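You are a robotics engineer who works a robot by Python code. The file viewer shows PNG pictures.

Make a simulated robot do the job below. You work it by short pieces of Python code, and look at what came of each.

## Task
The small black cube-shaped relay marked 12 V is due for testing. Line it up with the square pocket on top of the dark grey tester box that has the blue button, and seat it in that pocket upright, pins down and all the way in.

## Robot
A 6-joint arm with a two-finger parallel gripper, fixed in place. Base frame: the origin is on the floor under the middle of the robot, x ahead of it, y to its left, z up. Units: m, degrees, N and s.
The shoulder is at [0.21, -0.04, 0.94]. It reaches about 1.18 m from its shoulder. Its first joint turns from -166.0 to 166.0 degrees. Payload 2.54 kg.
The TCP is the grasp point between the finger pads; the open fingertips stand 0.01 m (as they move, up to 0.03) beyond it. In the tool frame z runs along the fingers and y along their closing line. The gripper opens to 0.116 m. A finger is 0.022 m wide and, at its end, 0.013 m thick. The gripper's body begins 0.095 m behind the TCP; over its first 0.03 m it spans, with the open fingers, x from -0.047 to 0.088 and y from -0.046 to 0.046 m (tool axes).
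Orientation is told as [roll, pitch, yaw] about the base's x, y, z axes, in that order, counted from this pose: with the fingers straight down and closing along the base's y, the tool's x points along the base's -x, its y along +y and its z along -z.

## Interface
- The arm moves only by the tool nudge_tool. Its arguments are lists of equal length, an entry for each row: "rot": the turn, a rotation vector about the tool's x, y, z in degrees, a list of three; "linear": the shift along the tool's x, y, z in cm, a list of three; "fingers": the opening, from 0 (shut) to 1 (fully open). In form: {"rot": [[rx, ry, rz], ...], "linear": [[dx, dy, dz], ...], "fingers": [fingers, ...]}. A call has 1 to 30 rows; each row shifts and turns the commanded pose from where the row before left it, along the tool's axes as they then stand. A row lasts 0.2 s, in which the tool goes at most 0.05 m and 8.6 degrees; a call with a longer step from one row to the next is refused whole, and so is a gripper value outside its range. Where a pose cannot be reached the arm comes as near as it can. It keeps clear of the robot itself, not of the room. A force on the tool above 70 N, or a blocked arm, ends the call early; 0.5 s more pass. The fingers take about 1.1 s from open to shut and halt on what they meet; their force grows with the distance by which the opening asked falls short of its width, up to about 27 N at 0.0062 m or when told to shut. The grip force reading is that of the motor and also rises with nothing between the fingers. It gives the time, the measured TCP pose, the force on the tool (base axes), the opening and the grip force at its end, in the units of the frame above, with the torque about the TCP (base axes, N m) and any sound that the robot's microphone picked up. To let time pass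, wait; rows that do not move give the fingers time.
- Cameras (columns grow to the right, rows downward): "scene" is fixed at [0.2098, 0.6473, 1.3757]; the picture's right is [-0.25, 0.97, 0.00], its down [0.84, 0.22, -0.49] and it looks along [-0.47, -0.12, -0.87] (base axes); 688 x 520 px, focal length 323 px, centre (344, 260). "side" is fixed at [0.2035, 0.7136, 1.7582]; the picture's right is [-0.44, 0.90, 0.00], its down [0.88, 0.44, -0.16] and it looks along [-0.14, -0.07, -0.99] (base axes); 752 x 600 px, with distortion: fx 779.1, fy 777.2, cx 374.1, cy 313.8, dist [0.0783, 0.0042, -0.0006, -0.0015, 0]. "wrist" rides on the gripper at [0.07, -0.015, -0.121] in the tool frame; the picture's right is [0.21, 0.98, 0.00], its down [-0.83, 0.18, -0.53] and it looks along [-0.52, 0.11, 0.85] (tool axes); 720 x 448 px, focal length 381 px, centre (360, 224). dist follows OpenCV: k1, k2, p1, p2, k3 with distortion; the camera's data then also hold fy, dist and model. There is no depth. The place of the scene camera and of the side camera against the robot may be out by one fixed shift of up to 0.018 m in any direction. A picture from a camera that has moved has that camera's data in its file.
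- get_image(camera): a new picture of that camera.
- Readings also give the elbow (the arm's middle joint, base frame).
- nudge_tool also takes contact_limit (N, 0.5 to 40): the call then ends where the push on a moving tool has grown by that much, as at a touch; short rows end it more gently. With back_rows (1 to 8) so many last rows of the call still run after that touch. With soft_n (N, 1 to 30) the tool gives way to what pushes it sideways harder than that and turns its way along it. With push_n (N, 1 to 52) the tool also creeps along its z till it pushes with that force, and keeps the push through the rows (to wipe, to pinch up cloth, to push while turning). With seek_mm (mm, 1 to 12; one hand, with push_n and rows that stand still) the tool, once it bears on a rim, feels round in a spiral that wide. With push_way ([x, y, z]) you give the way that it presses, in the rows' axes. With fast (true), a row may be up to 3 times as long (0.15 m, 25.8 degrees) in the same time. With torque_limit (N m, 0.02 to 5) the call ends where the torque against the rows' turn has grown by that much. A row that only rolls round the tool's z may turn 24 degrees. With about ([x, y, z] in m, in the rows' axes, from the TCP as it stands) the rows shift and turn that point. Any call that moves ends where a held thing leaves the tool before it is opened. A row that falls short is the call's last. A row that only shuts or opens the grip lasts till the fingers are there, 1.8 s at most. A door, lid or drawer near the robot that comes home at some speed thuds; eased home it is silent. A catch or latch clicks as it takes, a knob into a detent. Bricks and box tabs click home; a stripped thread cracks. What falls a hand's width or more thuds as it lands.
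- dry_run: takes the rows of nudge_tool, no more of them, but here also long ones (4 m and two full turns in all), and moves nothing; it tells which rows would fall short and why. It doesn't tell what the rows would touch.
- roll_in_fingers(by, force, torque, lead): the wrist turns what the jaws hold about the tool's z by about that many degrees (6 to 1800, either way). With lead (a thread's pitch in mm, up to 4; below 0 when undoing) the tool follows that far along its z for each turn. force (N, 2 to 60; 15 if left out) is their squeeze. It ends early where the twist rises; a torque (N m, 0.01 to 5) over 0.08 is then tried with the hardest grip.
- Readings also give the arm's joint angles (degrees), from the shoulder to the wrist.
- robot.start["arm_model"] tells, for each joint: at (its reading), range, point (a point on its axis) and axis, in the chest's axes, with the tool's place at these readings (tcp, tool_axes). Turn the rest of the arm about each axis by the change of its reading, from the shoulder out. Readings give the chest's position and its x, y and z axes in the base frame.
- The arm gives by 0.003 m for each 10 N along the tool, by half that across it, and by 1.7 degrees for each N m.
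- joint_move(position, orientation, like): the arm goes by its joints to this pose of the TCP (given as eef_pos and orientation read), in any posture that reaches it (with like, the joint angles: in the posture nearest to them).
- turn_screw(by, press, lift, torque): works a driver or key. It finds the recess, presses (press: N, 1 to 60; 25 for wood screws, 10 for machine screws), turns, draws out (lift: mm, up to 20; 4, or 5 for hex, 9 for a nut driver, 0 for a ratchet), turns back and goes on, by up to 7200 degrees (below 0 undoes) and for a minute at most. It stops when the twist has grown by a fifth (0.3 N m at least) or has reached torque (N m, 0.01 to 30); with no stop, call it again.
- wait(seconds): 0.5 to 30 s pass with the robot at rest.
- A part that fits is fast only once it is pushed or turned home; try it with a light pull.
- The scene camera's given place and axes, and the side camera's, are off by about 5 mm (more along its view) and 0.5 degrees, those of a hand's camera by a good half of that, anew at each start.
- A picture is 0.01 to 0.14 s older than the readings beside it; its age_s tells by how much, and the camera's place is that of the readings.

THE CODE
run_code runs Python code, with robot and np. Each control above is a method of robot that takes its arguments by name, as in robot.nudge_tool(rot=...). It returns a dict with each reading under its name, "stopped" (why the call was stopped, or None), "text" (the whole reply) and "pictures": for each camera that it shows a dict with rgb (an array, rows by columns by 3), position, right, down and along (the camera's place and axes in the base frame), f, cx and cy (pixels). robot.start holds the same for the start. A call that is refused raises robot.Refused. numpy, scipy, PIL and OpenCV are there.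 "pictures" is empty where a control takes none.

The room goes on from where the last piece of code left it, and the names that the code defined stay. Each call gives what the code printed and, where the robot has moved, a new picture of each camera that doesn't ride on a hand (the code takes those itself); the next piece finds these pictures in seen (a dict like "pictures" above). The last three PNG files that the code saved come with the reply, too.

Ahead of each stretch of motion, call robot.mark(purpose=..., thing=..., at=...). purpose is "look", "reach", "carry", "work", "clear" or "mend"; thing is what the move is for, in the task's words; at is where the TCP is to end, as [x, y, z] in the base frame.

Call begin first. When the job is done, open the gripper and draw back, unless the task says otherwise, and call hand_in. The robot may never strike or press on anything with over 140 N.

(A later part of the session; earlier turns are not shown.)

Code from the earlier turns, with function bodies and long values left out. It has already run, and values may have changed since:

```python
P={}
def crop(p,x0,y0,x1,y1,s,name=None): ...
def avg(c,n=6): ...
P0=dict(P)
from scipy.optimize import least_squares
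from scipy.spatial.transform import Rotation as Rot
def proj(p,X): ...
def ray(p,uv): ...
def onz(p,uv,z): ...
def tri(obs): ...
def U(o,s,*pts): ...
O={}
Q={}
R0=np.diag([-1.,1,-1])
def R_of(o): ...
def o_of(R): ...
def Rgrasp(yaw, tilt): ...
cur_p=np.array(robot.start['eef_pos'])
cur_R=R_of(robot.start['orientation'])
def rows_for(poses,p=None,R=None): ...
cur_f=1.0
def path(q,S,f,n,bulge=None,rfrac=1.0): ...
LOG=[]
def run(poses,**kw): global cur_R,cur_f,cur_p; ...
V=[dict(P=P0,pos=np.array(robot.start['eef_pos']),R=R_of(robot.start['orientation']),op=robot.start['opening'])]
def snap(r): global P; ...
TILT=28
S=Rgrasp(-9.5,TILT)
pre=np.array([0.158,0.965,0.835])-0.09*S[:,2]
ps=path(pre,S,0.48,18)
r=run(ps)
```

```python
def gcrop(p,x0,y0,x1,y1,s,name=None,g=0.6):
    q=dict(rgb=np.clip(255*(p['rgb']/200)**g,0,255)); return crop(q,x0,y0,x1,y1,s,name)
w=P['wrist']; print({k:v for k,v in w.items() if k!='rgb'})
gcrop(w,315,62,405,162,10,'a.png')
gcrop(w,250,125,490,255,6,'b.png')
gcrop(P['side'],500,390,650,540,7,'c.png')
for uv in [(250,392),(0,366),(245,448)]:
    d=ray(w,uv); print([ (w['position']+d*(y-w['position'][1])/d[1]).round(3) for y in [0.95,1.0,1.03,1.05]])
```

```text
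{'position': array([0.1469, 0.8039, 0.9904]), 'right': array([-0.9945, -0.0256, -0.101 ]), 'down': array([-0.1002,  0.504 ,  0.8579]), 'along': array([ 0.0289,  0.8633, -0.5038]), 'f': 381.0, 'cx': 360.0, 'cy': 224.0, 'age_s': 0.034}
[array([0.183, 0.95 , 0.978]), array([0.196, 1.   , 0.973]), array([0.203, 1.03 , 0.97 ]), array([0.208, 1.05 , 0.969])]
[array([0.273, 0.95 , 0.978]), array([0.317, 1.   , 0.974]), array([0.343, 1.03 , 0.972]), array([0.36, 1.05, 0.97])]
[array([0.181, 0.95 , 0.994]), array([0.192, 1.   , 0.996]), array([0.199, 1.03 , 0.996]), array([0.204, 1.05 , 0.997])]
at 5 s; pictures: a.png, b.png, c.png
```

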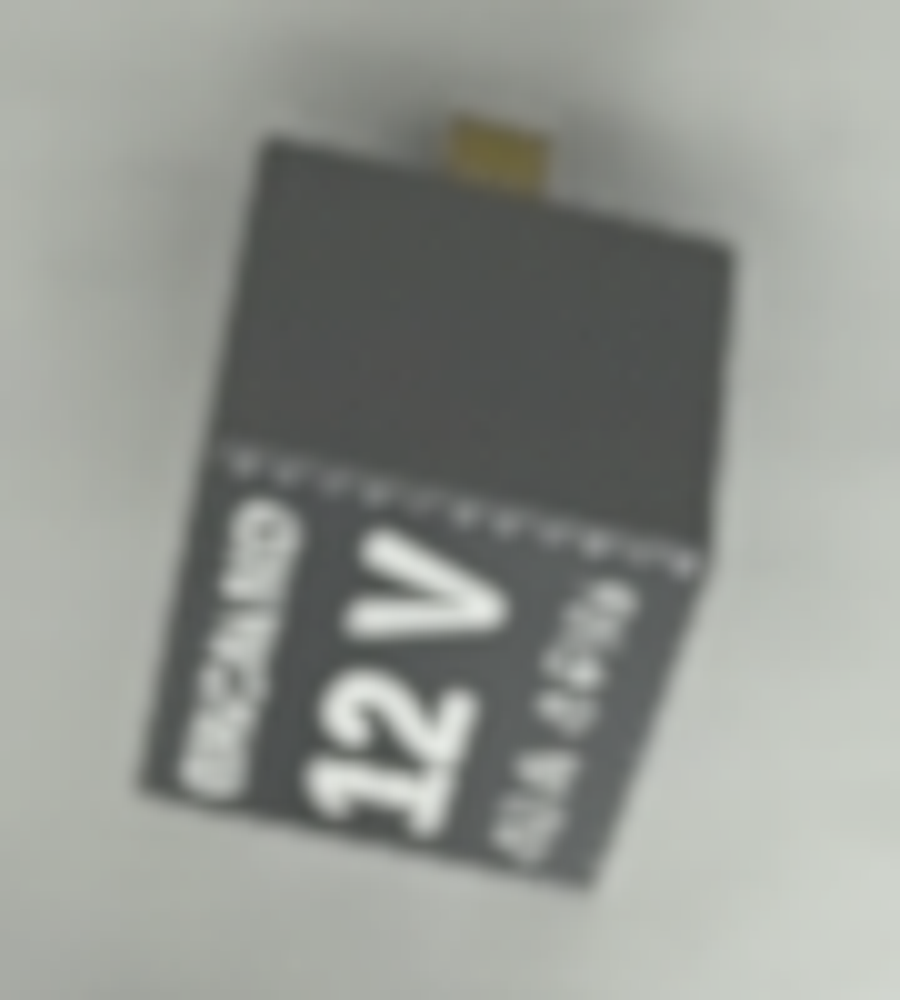

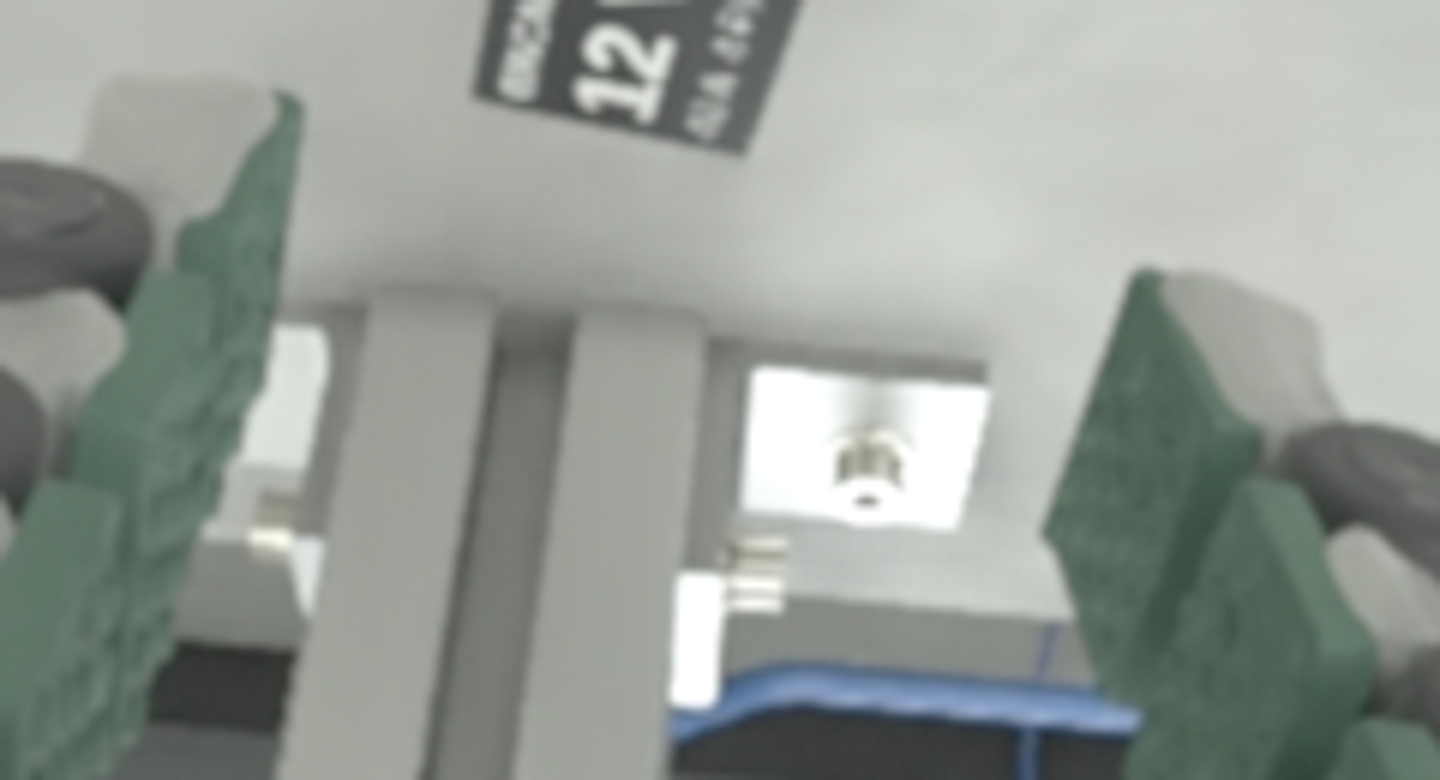

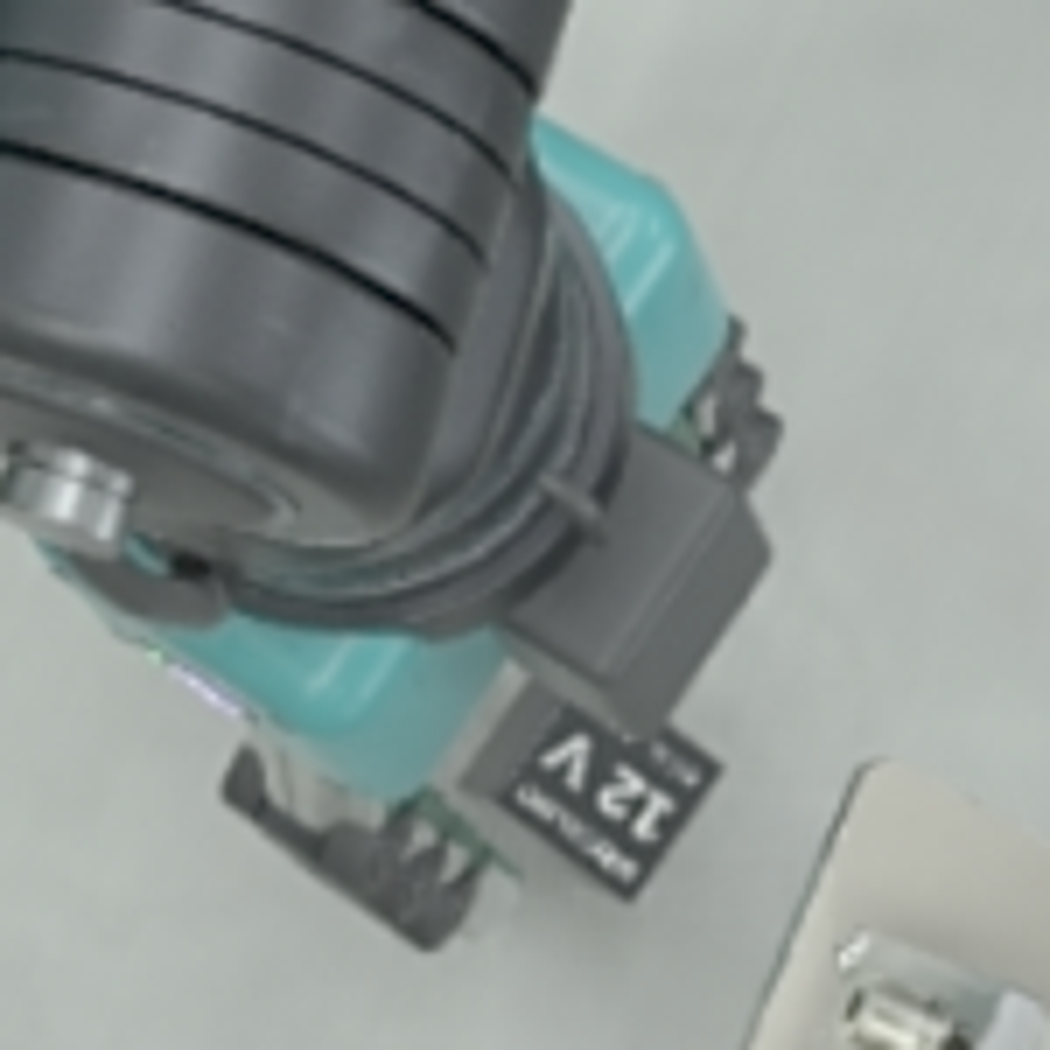

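```python
def toolcam(v):
    w=v['P']['wrist']; R=v['R']; q=dict(w)
    q['position']=R.T@(w['position']-v['pos'])
    for k in ['right','down','along']: q[k]=R.T@w[k]
    return q
def ony(p,uv,y):
    d=ray(p,uv);return p['position']+d*(y-p['position'][1])/d[1]
tc=toolcam(V[1])
F1=U((250,125),6,(1138,264),(1042,532),(302,95),(1228,440))
for uv in [F1[0],F1[1],F1[3]]: print('right pad',ony(tc,uv,0.0563/2))
d=ray(tc,F1[2]); print('left', tc['position']+d*(0.011-tc['position'][0])/d[0])
d=ray(tc,F1[0]); print('right', tc['position']+d*(0.011-tc['position'][0])/d[0])
Q['w1']=U((315,62),10,(714,558),(594,892),(136,795),(213,443),(738,246),(265,131))
for i in range(6): print(tri([(V[0]['P']['wrist'],Q['wrist'][i]),(w,Q['w1'][i])]))
def relay_pts(x,y,z,yaw,a,b,h):
    L=np.array([[-a/2,-b/2,0],[-a/2,b/2,0],[a/2,b/2,0],[a/2,-b/2,0],[-a/2,-b/2,-h],[a/2,-b/2,-h]])
    return L@Rot.from_euler('z',yaw,degrees=True).as_matrix().T+[x,y,z]
for a in [0.026,0.028,0.030]:
    s=least_squares(lambda t:(proj(w,relay_pts(*t[:4],a,t[4],t[5]))-np.array(Q['w1'])).ravel(),[0.158,0.965,0.84,-10,0.028,0.025])
    print(a,s.x,np.abs(s.fun).max())
gcrop(V[0]['P']['wrist'],130,120,230,240,7,'a.png');gcrop(V[0]['P']['wrist'],485,190,585,300,7,'b.png')
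```

```text
right pad [0.0153 0.0282 0.017 ]
right pad [-0.0056  0.0282  0.0167]
right pad [ 0.0164  0.0282 -0.0093]
left [ 0.011  -0.028   0.0268]
right [0.011  0.0317 0.0281]
(array([0.1437, 0.9576, 0.8345]), [array([-2.4, -0.8]), array([0.6, 5.1])])
(array([0.1491, 0.9838, 0.836 ]), [array([-2.1, -0.9]), array([-0. ,  4.2])])
(array([0.1772, 0.9822, 0.8342]), [array([-2.8, -1.2]), array([0.5, 5.6])])
(array([0.1716, 0.9564, 0.8311]), [array([-2.9, -0.7]), array([1.5, 6.1])])
(array([0.1438, 0.9531, 0.8142]), [array([-2.3, -0.5]), array([1. , 4.9])])
(array([0.1703, 0.9491, 0.8141]), [array([-3. , -0.4]), array([2.3, 6.3])])
0.026 [  0.1598   0.9537   0.8457 -10.1657   0.0264   0.0234] 0.4587322293083389
0.028 [  0.1607   0.9653   0.8346 -10.1657   0.0284   0.0252] 0.4587322319807754
0.03 [  0.1617   0.9768   0.8235 -10.1657   0.0305   0.027 ] 0.4587322137742831
at 5 s; pictures: a.png, b.png
```

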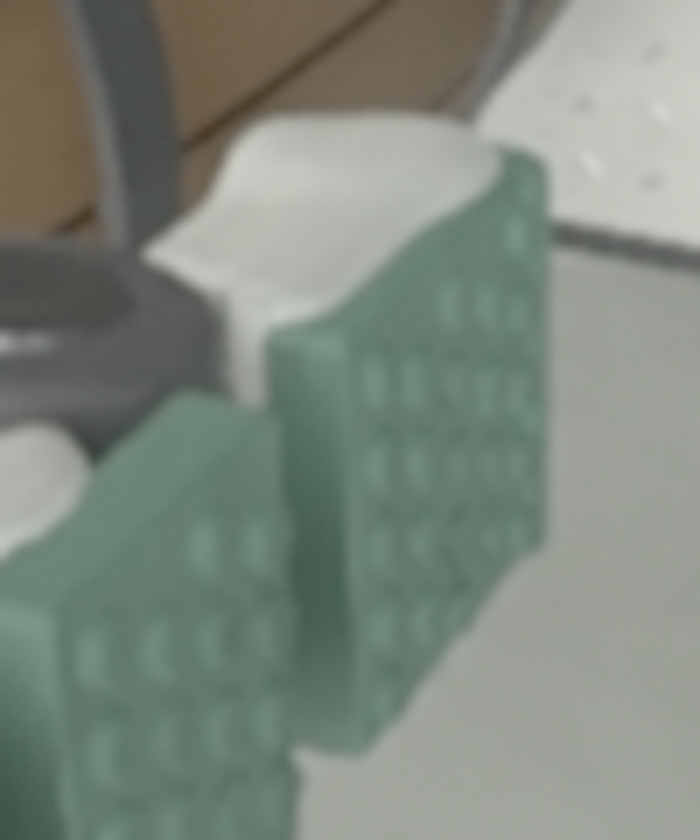

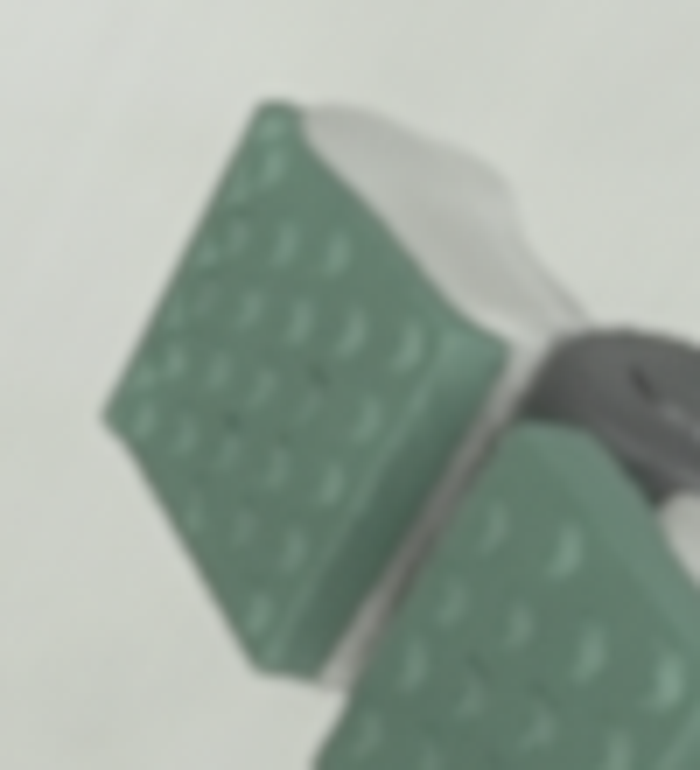

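```python
def adj(p,dt,dr,R=np.eye(3)):
    q=dict(p); M=Rot.from_rotvec(R@np.array(dr),degrees=True).as_matrix()
    q['position']=p['position']+R@np.array(dt)
    for k in ['right','down','along']: q[k]=M@p[k]
    return q
PAR={ # name:(init,sigma or None)
 'wt':([0,0,0],0.003),'wr':([0,0,0],0.3),'ct':([0,0,0],0.005),'cr':([0,0,0],0.5),'st':([0,0,0],0.005),'sr':([0,0,0],0.5),'com':([0,0,0],0.008),
 'relay':([0.16,0.965,0.835,-10],None),'rs':([0.028,0.025],None),
 'box':([0.208,0.612,0.845,0.5],None),'bs':([0.14,0.09],None),'pk':([-0.035,0.005,0.033,0.014],None),
 'hw':([0.0105],0.001),'po':([0.0],0.001),'tz0':([0.010],0.002),'tz1':([0.025],None)}
def cam(T,vi,c):
    p=V[vi]['P'][c]
    if c=='wrist': return adj(p,T['wt'],T['wr'],V[vi]['R'])
    if c=='scene': return adj(p,T['ct']+T['com'],T['cr'])
    return adj(p,T['st']+T['com'],T['sr'])
sq=np.array([[-1,-1,0],[-1,1,0],[1,1,0],[1,-1,0]])/2
def boxpts(T):
    px,py,pw,pd=T['pk']
    L=np.vstack([sq*[*T['bs'],0],sq*pw+[px,py,0],[[px,py,-pd]]])
    return L@Rot.from_euler('z',T['box'][3],degrees=True).as_matrix().T+T['box'][:3]
def rel(T): return relay_pts(*T['relay'],T['rs'][0],T['rs'][0],T['rs'][1])
def tips(vi,signs):
    def f(T):
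        v=V[vi]; return np.array([v['pos']+v['R']@[sx*T['hw'][0],sy*(v['op']/2+T['po'][0]),T['tz%d'%vi][0]] for sx,sy in signs])
    return f
OBS=[]
for c in ['side','scene','wrist']:
    OBS.append(('box',0,c,boxpts,np.array(O[c])[[0,1,2,3,4,5,6,7,10]],0.5))
    OBS.append(('rel',0,c,rel,np.array(Q[c]),0.6))
OBS.append(('rel',1,'wrist',rel,np.array(Q['w1']),0.5))
OBS.append(('tip',0,'wrist',tips(0,[(1,-1),(-1,-1),(1,1),(-1,1)]),np.array(U((130,120),7,(548,152),(548,548))+U((485,190),7,(262,95),(100,415))),1.0))
OBS.append(('tip',0,'scene',tips(0,[(-1,-1),(1,-1),(-1,1)]),np.array(U((170,60),6,(355,655),(407,572),(958,770))),0.7))
OBS.append(('tip',0,'side',tips(0,[(-1,1)]),np.array(U((170,0),6,(1040,785))),1.0))
OBS.append(('tip',1,'side',tips(1,[(-1,-1)]),np.array(U((500,390),7,(525,875))),1.0))
OBS.append(('tip',1,'wrist',tips(1,[(1,1),(-1,1),(1,-1)]),np.array(F1[:3]),1.0))
def solve(verbose=True):
    names=list(PAR); x0=np.concatenate([PAR[n][0] for n in names]).astype(float); idx=np.cumsum([0]+[len(PAR[n][0]) for n in names])
    un=lambda x:{n:x[idx[i]:idx[i+1]] for i,n in enumerate(names)}
    def res(x):
        T=un(x); r=[((proj(cam(T,vi,c),f(T))-uv)/s).ravel() for _,vi,c,f,uv,s in OBS]
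        r+=[(T[n]-PAR[n][0])/np.array(PAR[n][1]) for n in names if PAR[n][1] is not None]
        return np.concatenate(r)
    s=least_squares(res,x0,x_scale='jac'); T=un(s.x); E=un(np.sqrt(np.diag(np.linalg.pinv(s.jac.T@s.jac,rcond=1e-18))))
    if verbose:
        for n in names: print(n,T[n],'+-',E[n])
        for nm,vi,c,f,uv,sg in OBS:
            e=proj(cam(T,vi,c),f(T))-uv; print(nm,vi,c,e.mean(0).round(2),np.abs(e).max().round(2))
    return T
T=solve(); print(boxpts(T))
```

```text
wt [-0.0019 -0.0016  0.0027] +- [0.0005 0.0003 0.0016]
wr [-0.0375  0.1658  0.601 ] +- [0.0941 0.1605 0.093 ]
ct [-0.0006 -0.0013 -0.0009] +- [0.0037 0.0036 0.0033]
cr [-0.0507  0.0946 -0.6606] +- [0.1737 0.278  0.1299]
st [ 0.0001  0.0007 -0.0002] +- [0.0039 0.0038 0.0033]
sr [ 0.0733 -0.384   0.0431] +- [0.2215 0.249  0.1273]
com [-0.001  -0.0014 -0.0029] +- [0.0038 0.0037 0.0034]
relay [  0.1628   0.9623   0.8377 -10.5946] +- [0.0003 0.0014 0.0021 0.3436]
rs [0.0271 0.0246] +- [0.0002 0.0004]
box [ 0.2102  0.6092  0.84   -0.0542] +- [0.0009 0.0006 0.0024 0.1583]
bs [0.1401 0.0899] +- [0.0006 0.0005]
pk [-0.0352  0.005   0.0334  0.0135] +- [0.0003 0.0003 0.0003 0.0011]
hw [0.0112] +- [0.0002]
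po [0.0006] +- [0.0003]
tz0 [0.0092] +- [0.0016]
tz1 [0.0264] +- [0.0018]
box 0 side [-0.03  0.03] 0.36
rel 0 side [ 0.03 -0.02] 0.7
box 0 scene [ 0.   -0.04] 0.43
rel 0 scene [-0.01  0.04] 0.36
box 0 wrist [ 0.02 -0.01] 0.53
rel 0 wrist [-0.07  0.05] 1.57
rel 1 wrist [ 0.04 -0.  ] 0.47
tip 0 wrist [-1.47  0.02] 1.61
tip 0 scene [0.   0.04] 0.4
tip 0 side [ 0.27 -0.05] 0.27
tip 1 side [ 0.2  -0.58] 0.58
tip 1 wrist [ 1.97 -0.13] 2.87
[[0.1401 0.5644 0.84  ]
 [0.1402 0.6543 0.84  ]
 [0.2803 0.6541 0.84  ]
 [0.2802 0.5642 0.84  ]
 [0.1583 0.5976 0.84  ]
 [0.1584 0.631  0.84  ]
 [0.1917 0.6309 0.84  ]
 [0.1917 0.5976 0.84  ]
 [0.175  0.6143 0.8265]]
at 5 s; pictures: none, as the robot has not moved
```

```python
YAW=-10.4
S=Rgrasp(YAW,TILT); Rz=Rot.from_euler('z',YAW,degrees=True).as_matrix()
tip=np.array([0.1625,0.9628,0.8372])+Rz@[0,0.003,-0.0105]
g=tip-0.0295*S[:,2]
ps=path(g,S,0.40,8)
print(robot.dry_run(**rows_for(ps))['text'])
robot.mark(purpose='reach',thing='12 V relay',at=g.tolist())
r=run(ps); snap(r)
gcrop(P['wrist'],0,0,720,448,2,'w.png',0.8)
gcrop(P['wrist'],270,90,470,260,6,'a.png')
gcrop(P['side'],500,400,650,550,7,'c.png')
print(proj(cam(T,2,'wrist'),rel(T)))
```

```text
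every row is in reach
time: 6.6
eef_pos: [0.1617, 0.9506, 0.8542]
orientation: [0.0, -27.6, 79.9]
contact_force: [0.2, -0.7, -1.1]
ft_torque: [0.0, 0.02, 0.03]
opening: 0.0481
gripper_force: 0.0
joint angles: [-94.5, 61.8, 0.0, 101.3, -7.6, 63.2, 16.4]
elbow: [0.1805, 0.351, 1.1491]
joints allow a turn about the tool's z of: [150.0, -190.0]
chest position: [0.2105, 0.0013, 0.9394]
chest axes: [[1.0, 0.0, -0.0004], [0.0, 1.0, -0.0025], [0.0004, 0.0025, 1.0]]
cmd [0.1605 0.9521 0.8527] [  0.  -28.   79.6]
[[407.7432 184.4995]
 [389.5216 219.5504]
 [329.3338 208.4374]
 [338.2347 170.8008]
 [409.4969 137.042 ]
 [345.6248 123.4647]]
at 7 s; pictures: scene, side, w.png, a.png, c.png
```

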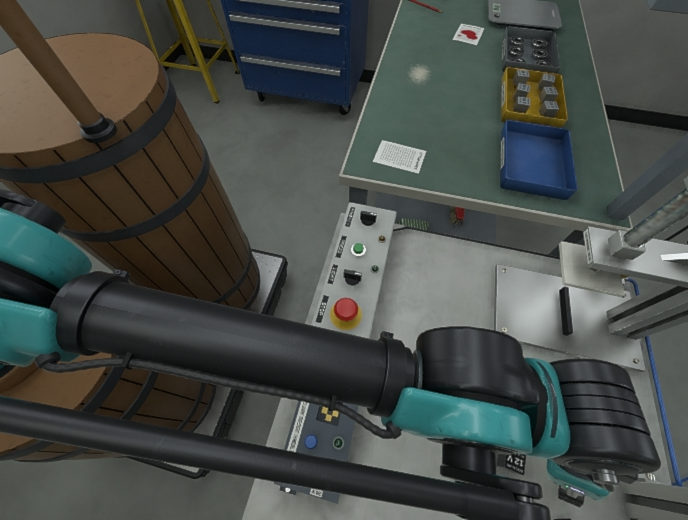

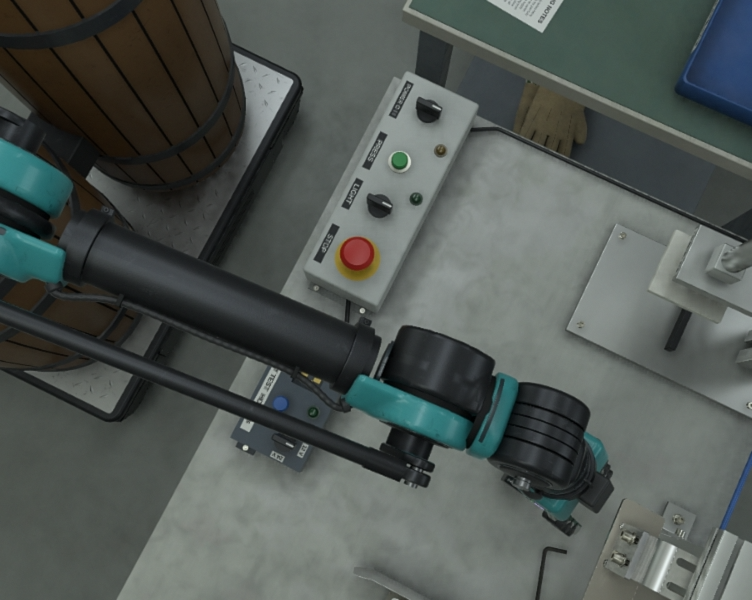

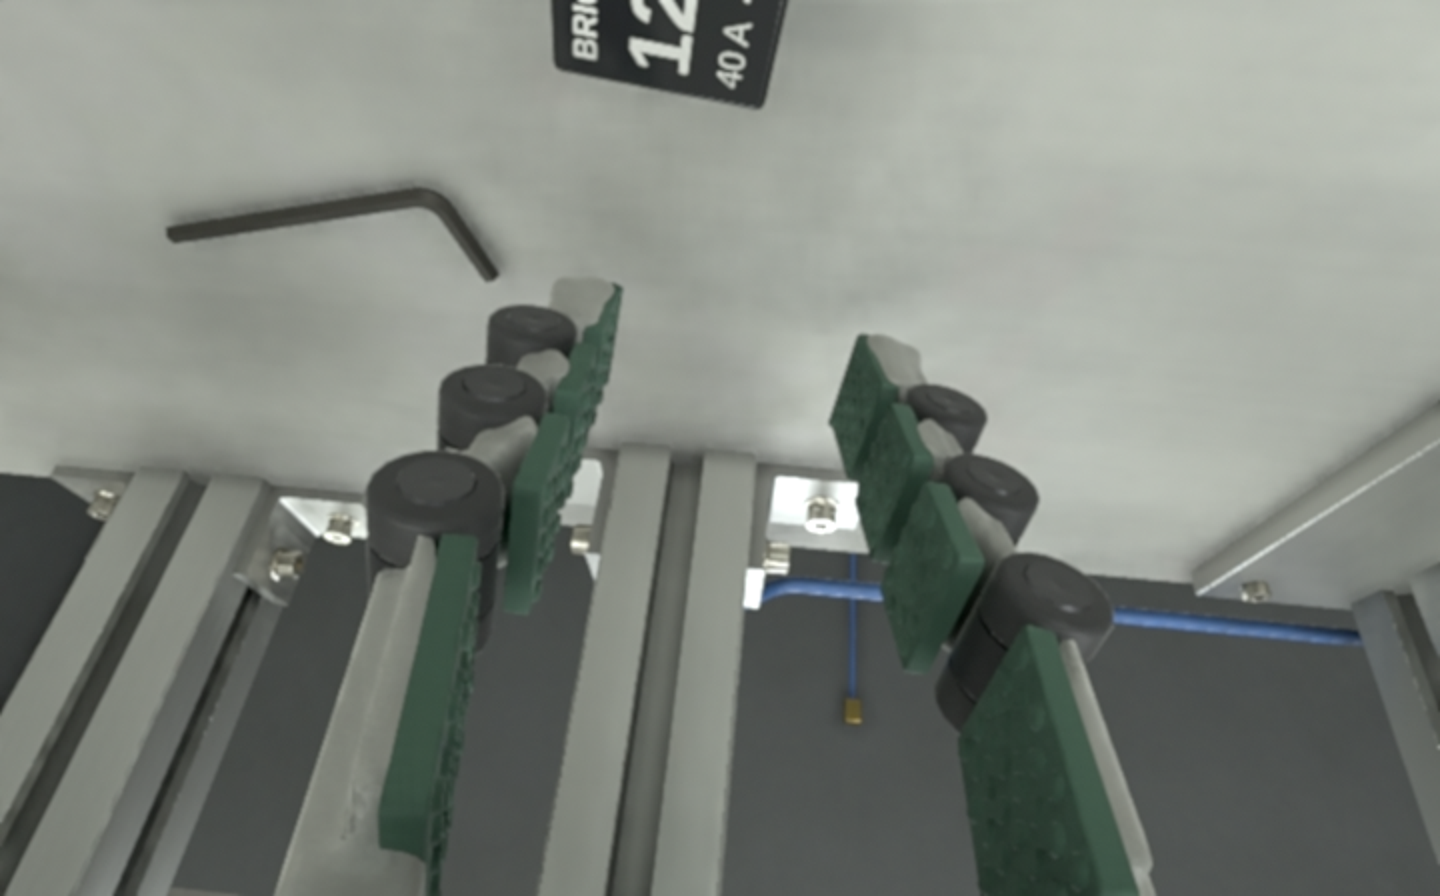

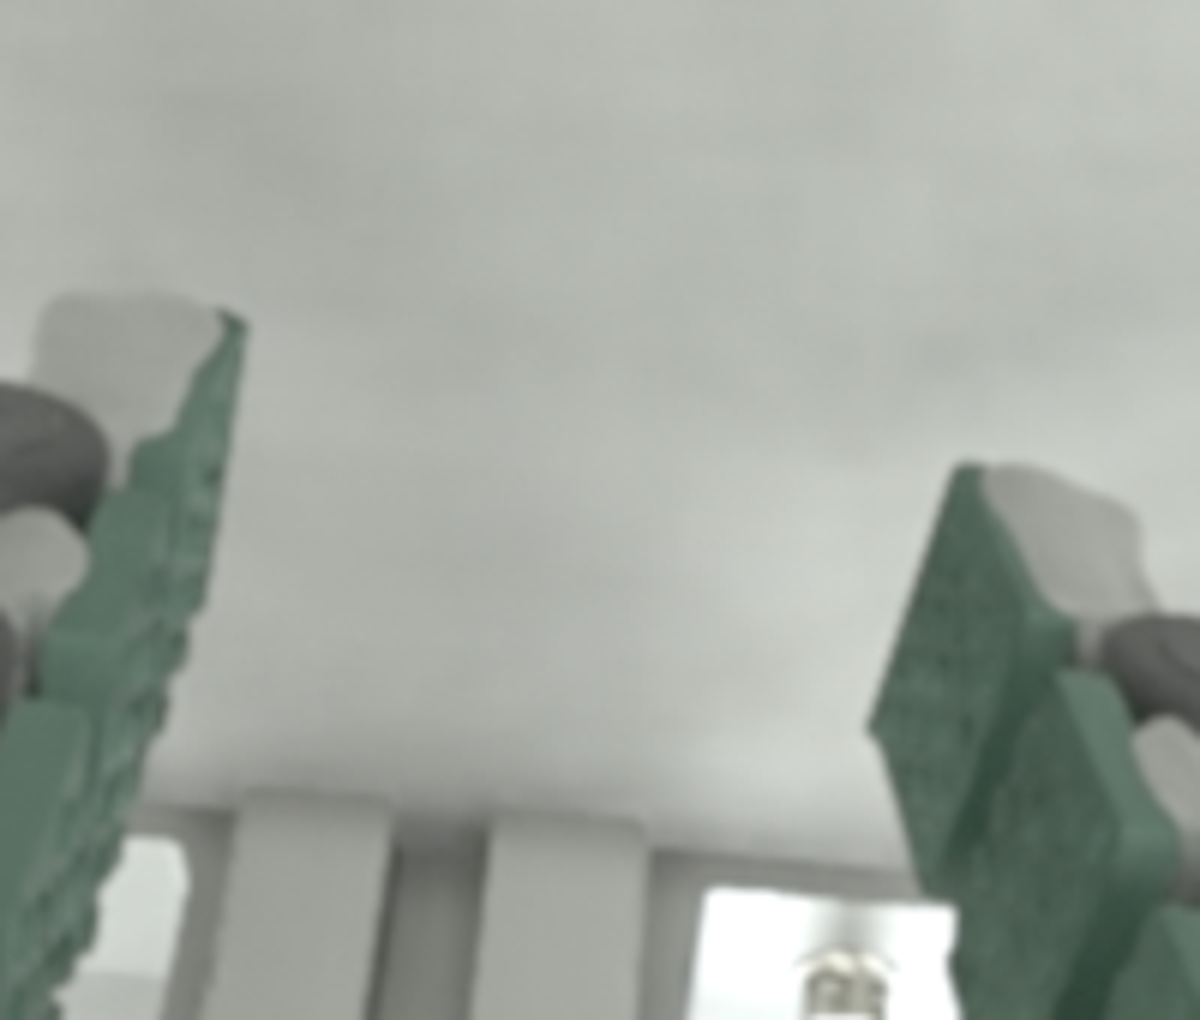

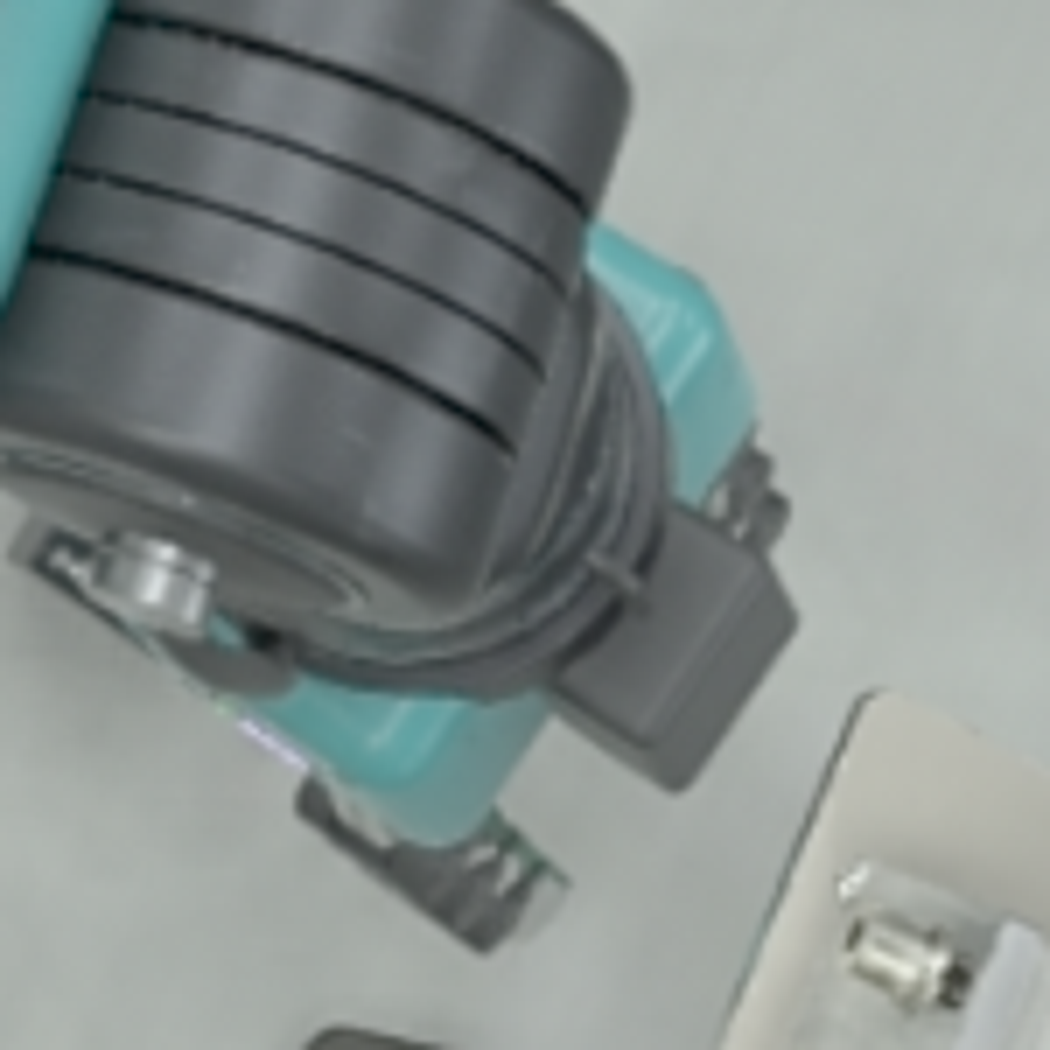

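```python
P={c:avg(c) for c in ['scene','side','wrist']}
print(np.abs(P['wrist']['rgb']-V[2]['P']['wrist']['rgb']).max())
V[2]['P']=P
gcrop(P['wrist'],260,0,410,70,9,'a.png')
gcrop(P['scene'],485,435,545,495,15,'b.png')
gcrop(P['side'],480,450,550,520,12,'c.png')
```

```text
3.333333333333343
at 7 s; pictures: a.png, b.png, c.png
```

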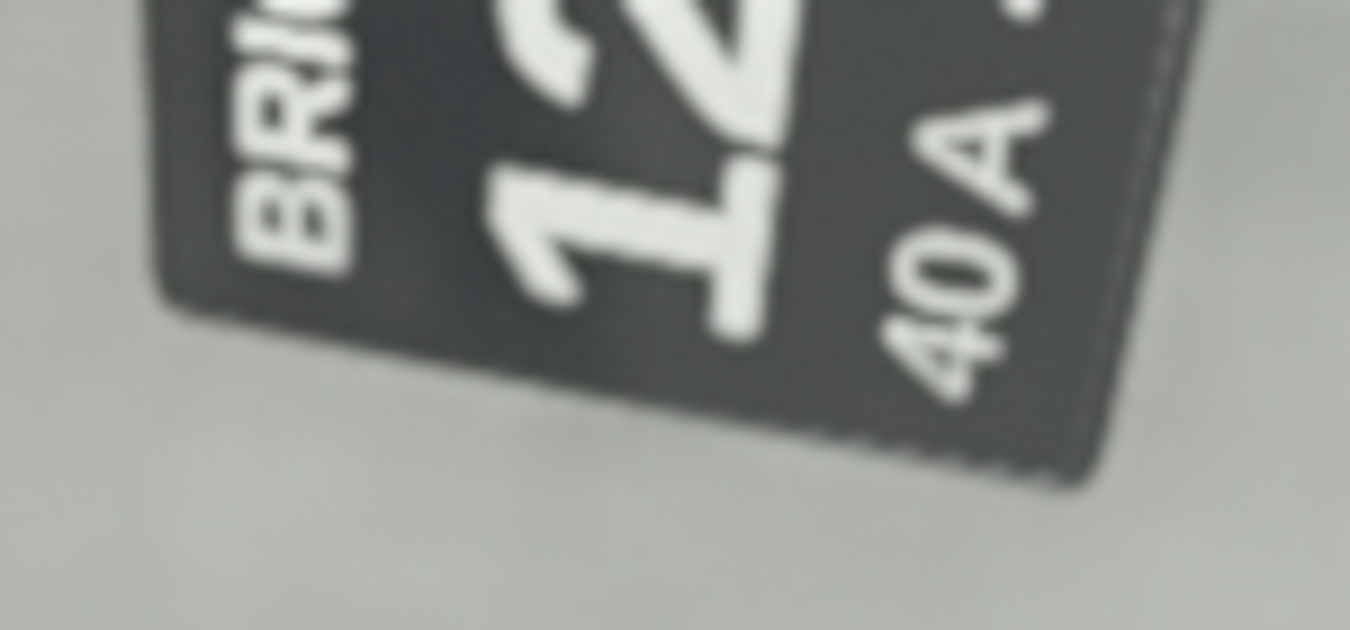

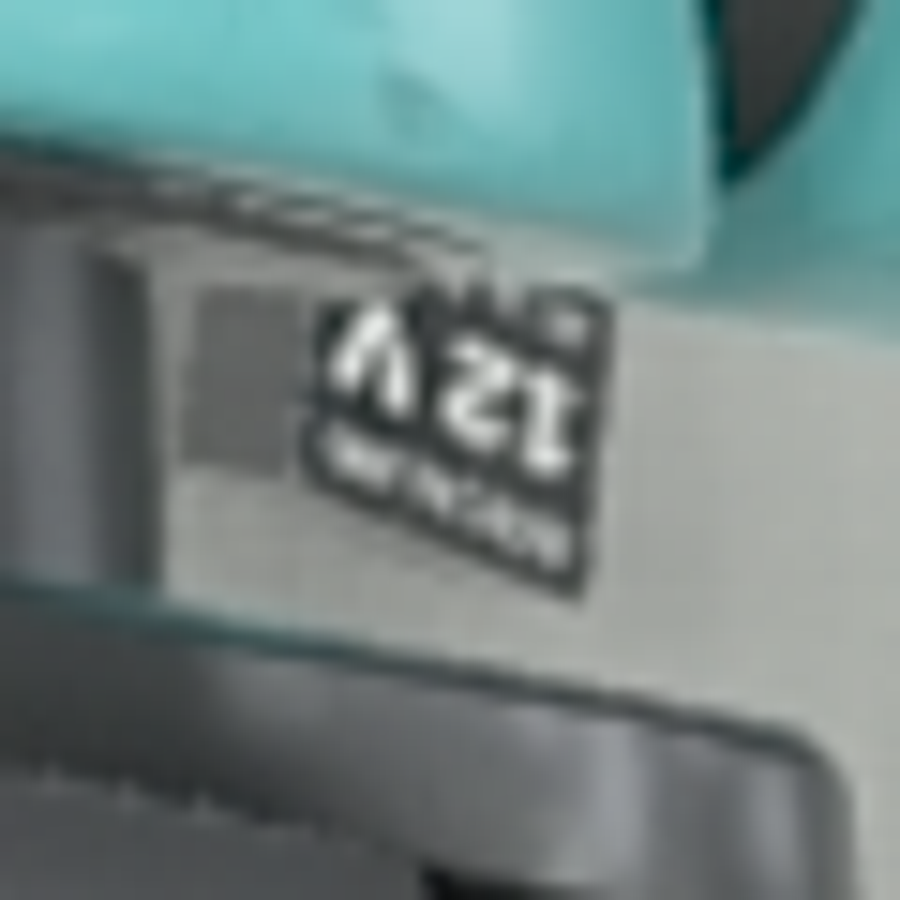

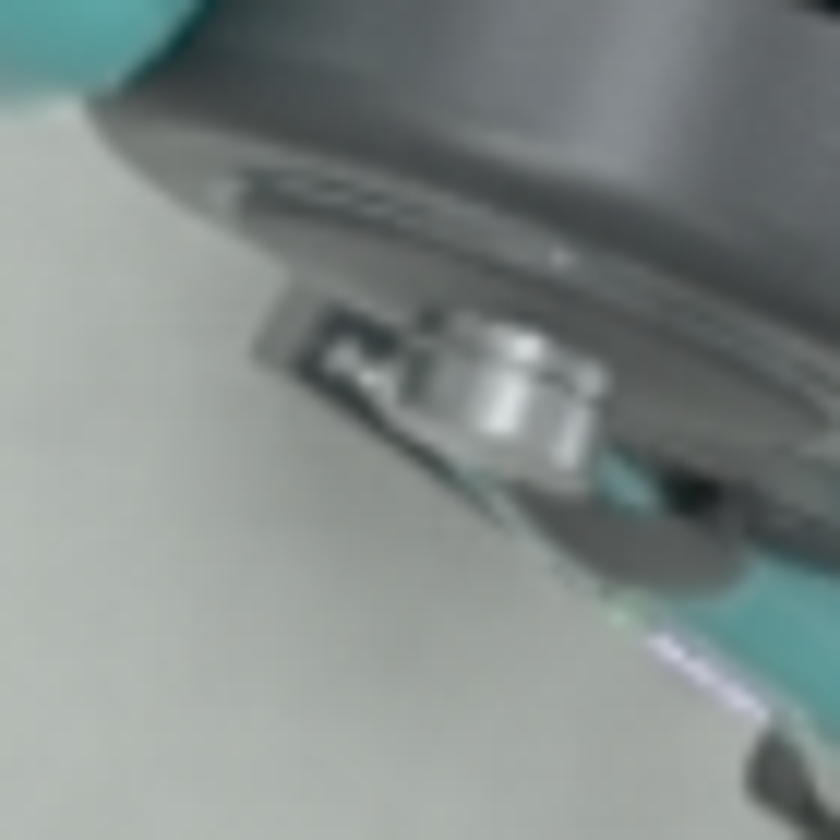

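```python
PAR['rel2']=([0.16,0.89,-10],None); PAR['tz2']=([0.027],None)
def rel2(ix):
    return lambda T: relay_pts(T['rel2'][0],T['rel2'][1],T['relay'][2],T['rel2'][2],T['rs'][0],T['rs'][0],T['rs'][1])[ix]
OBS.append(('rel2',2,'wrist',rel2([1,2]),np.array(U((260,0),9,(1094,500),(158,312))),0.7))
OBS.append(('rel2',2,'scene',rel2([1,2,3,5]),np.array(U((485,435),15,(617,292),(582,606),(292,475),(178,462))),0.5))
OBS.append(('rel2',2,'side',rel2([3,5]),np.array(U((480,450),12,(288,376),(247,355))),0.7))
OBS.append(('tip',2,'wrist',tips(2,[(1,1),(-1,1),(1,-1)]),np.array(U((270,90),6,(957,458),(866,728),(250,318))),1.0))
OBS.append(('tip',2,'side',tips(2,[(-1,-1)]),np.array(U((500,400),7,(572,884))),1.0))
T=solve()
```

```text
wt [-0.0032 -0.002   0.0038] +- [0.0004 0.0002 0.0015]
wr [-0.2274  0.3989  0.67  ] +- [0.0773 0.1255 0.0816]
ct [-0.001  -0.0011 -0.0015] +- [0.0037 0.0035 0.0033]
cr [ 0.1914  0.3476 -0.899 ] +- [0.1543 0.263  0.1124]
st [ 0.001  -0.0005 -0.0002] +- [0.0039 0.0037 0.0033]
sr [ 0.3072 -0.1784 -0.1869] +- [0.2011 0.2376 0.1088]
com [ 0.0002 -0.0043 -0.0043] +- [0.0038 0.0036 0.0034]
relay [  0.1626   0.9621   0.8378 -10.7722] +- [0.0002 0.0011 0.0017 0.3388]
rs [0.0269 0.0244] +- [0.0002 0.0003]
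box [ 0.2085  0.6091  0.8401 -0.2541] +- [0.0007 0.0005 0.0021 0.1478]
bs [0.1395 0.0896] +- [0.0005 0.0004]
pk [-0.035   0.005   0.0332  0.0134] +- [0.0003 0.0003 0.0003 0.0011]
hw [0.0111] +- [0.0001]
po [0.0003] +- [0.0002]
tz0 [0.0095] +- [0.0016]
tz1 [0.0263] +- [0.0018]
rel2 [ 0.172   0.8825 -8.0497] +- [0.0003 0.0009 0.487 ]
tz2 [0.0308] +- [0.0018]
box 0 side [-0.04  0.01] 0.39
rel 0 side [0.08 0.06] 0.66
box 0 scene [ 0.08 -0.01] 0.45
rel 0 scene [0.25 0.13] 0.58
box 0 wrist [-0.04 -0.  ] 0.55
rel 0 wrist [-0.03  0.14] 1.6
rel 1 wrist [ 0.11 -0.16] 0.51
tip 0 wrist [-1.08 -0.48] 1.81
tip 0 scene [-0.03 -0.04] 0.51
tip 0 side [0.13 0.4 ] 0.4
tip 1 side [ 0.72 -0.51] 0.72
tip 1 wrist [ 2.38 -0.21] 3.15
rel2 2 wrist [-0.16  0.51] 0.94
rel2 2 scene [-0.43 -0.1 ] 0.74
rel2 2 side [-0.54 -0.46] 0.74
tip 2 wrist [-0.92  0.5 ] 1.8
tip 2 side [1.13 0.69] 1.13
at 7 s; pictures: none, as the robot has not moved
```

```python
YAW=-8.2
S=Rgrasp(YAW,TILT); Rz=Rot.from_euler('z',YAW,degrees=True).as_matrix()
tip=np.array([0.172,0.8825,0.8372])+Rz@[0,0.003,-0.0105]
g=tip-0.0295*S[:,2]
ps=path(g,S,0.44,9,bulge=[0.002,0,0.022])
print(robot.dry_run(**rows_for(ps))['text'])
robot.mark(purpose='mend',thing='12 V relay',at=g.tolist())
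r=run(ps); snap(r)
gcrop(P['wrist'],0,0,720,448,2,'w.png',0.8)
gcrop(P['wrist'],270,80,470,250,6,'a.png')
print((proj(cam(T,3,'wrist'),rel2([0,1,2,3,4,5])(T))-[270,80])*6)
```

```text
every row is in reach
time: 8.7
eef_pos: [0.1707, 0.8715, 0.8526]
orientation: [0.0, -27.9, 82.0]
contact_force: [0.1, -0.7, 0.3]
ft_torque: [-0.01, 0.01, 0.01]
opening: 0.0513
gripper_force: 0.1
joint angles: [-94.0, 49.0, 0.0, 114.0, -6.4, 62.6, 13.6]
elbow: [0.186, 0.2952, 1.2308]
joints allow a turn about the tool's z of: [150.0, -180.0]
chest position: [0.2105, 0.001, 0.9394]
chest axes: [[1.0, 0.0, -0.0004], [0.0, 1.0, -0.0022], [0.0004, 0.0022, 1.0]]
cmd [0.1705 0.8718 0.8527] [  0.  -28.   81.8]
[[819.0204 647.1924]
 [712.8697 857.1131]
 [348.0585 792.7479]
 [396.9218 567.7932]
 [829.3052 357.9422]
 [441.7047 279.2683]]
at 9 s; pictures: scene, side, w.png, a.png
```

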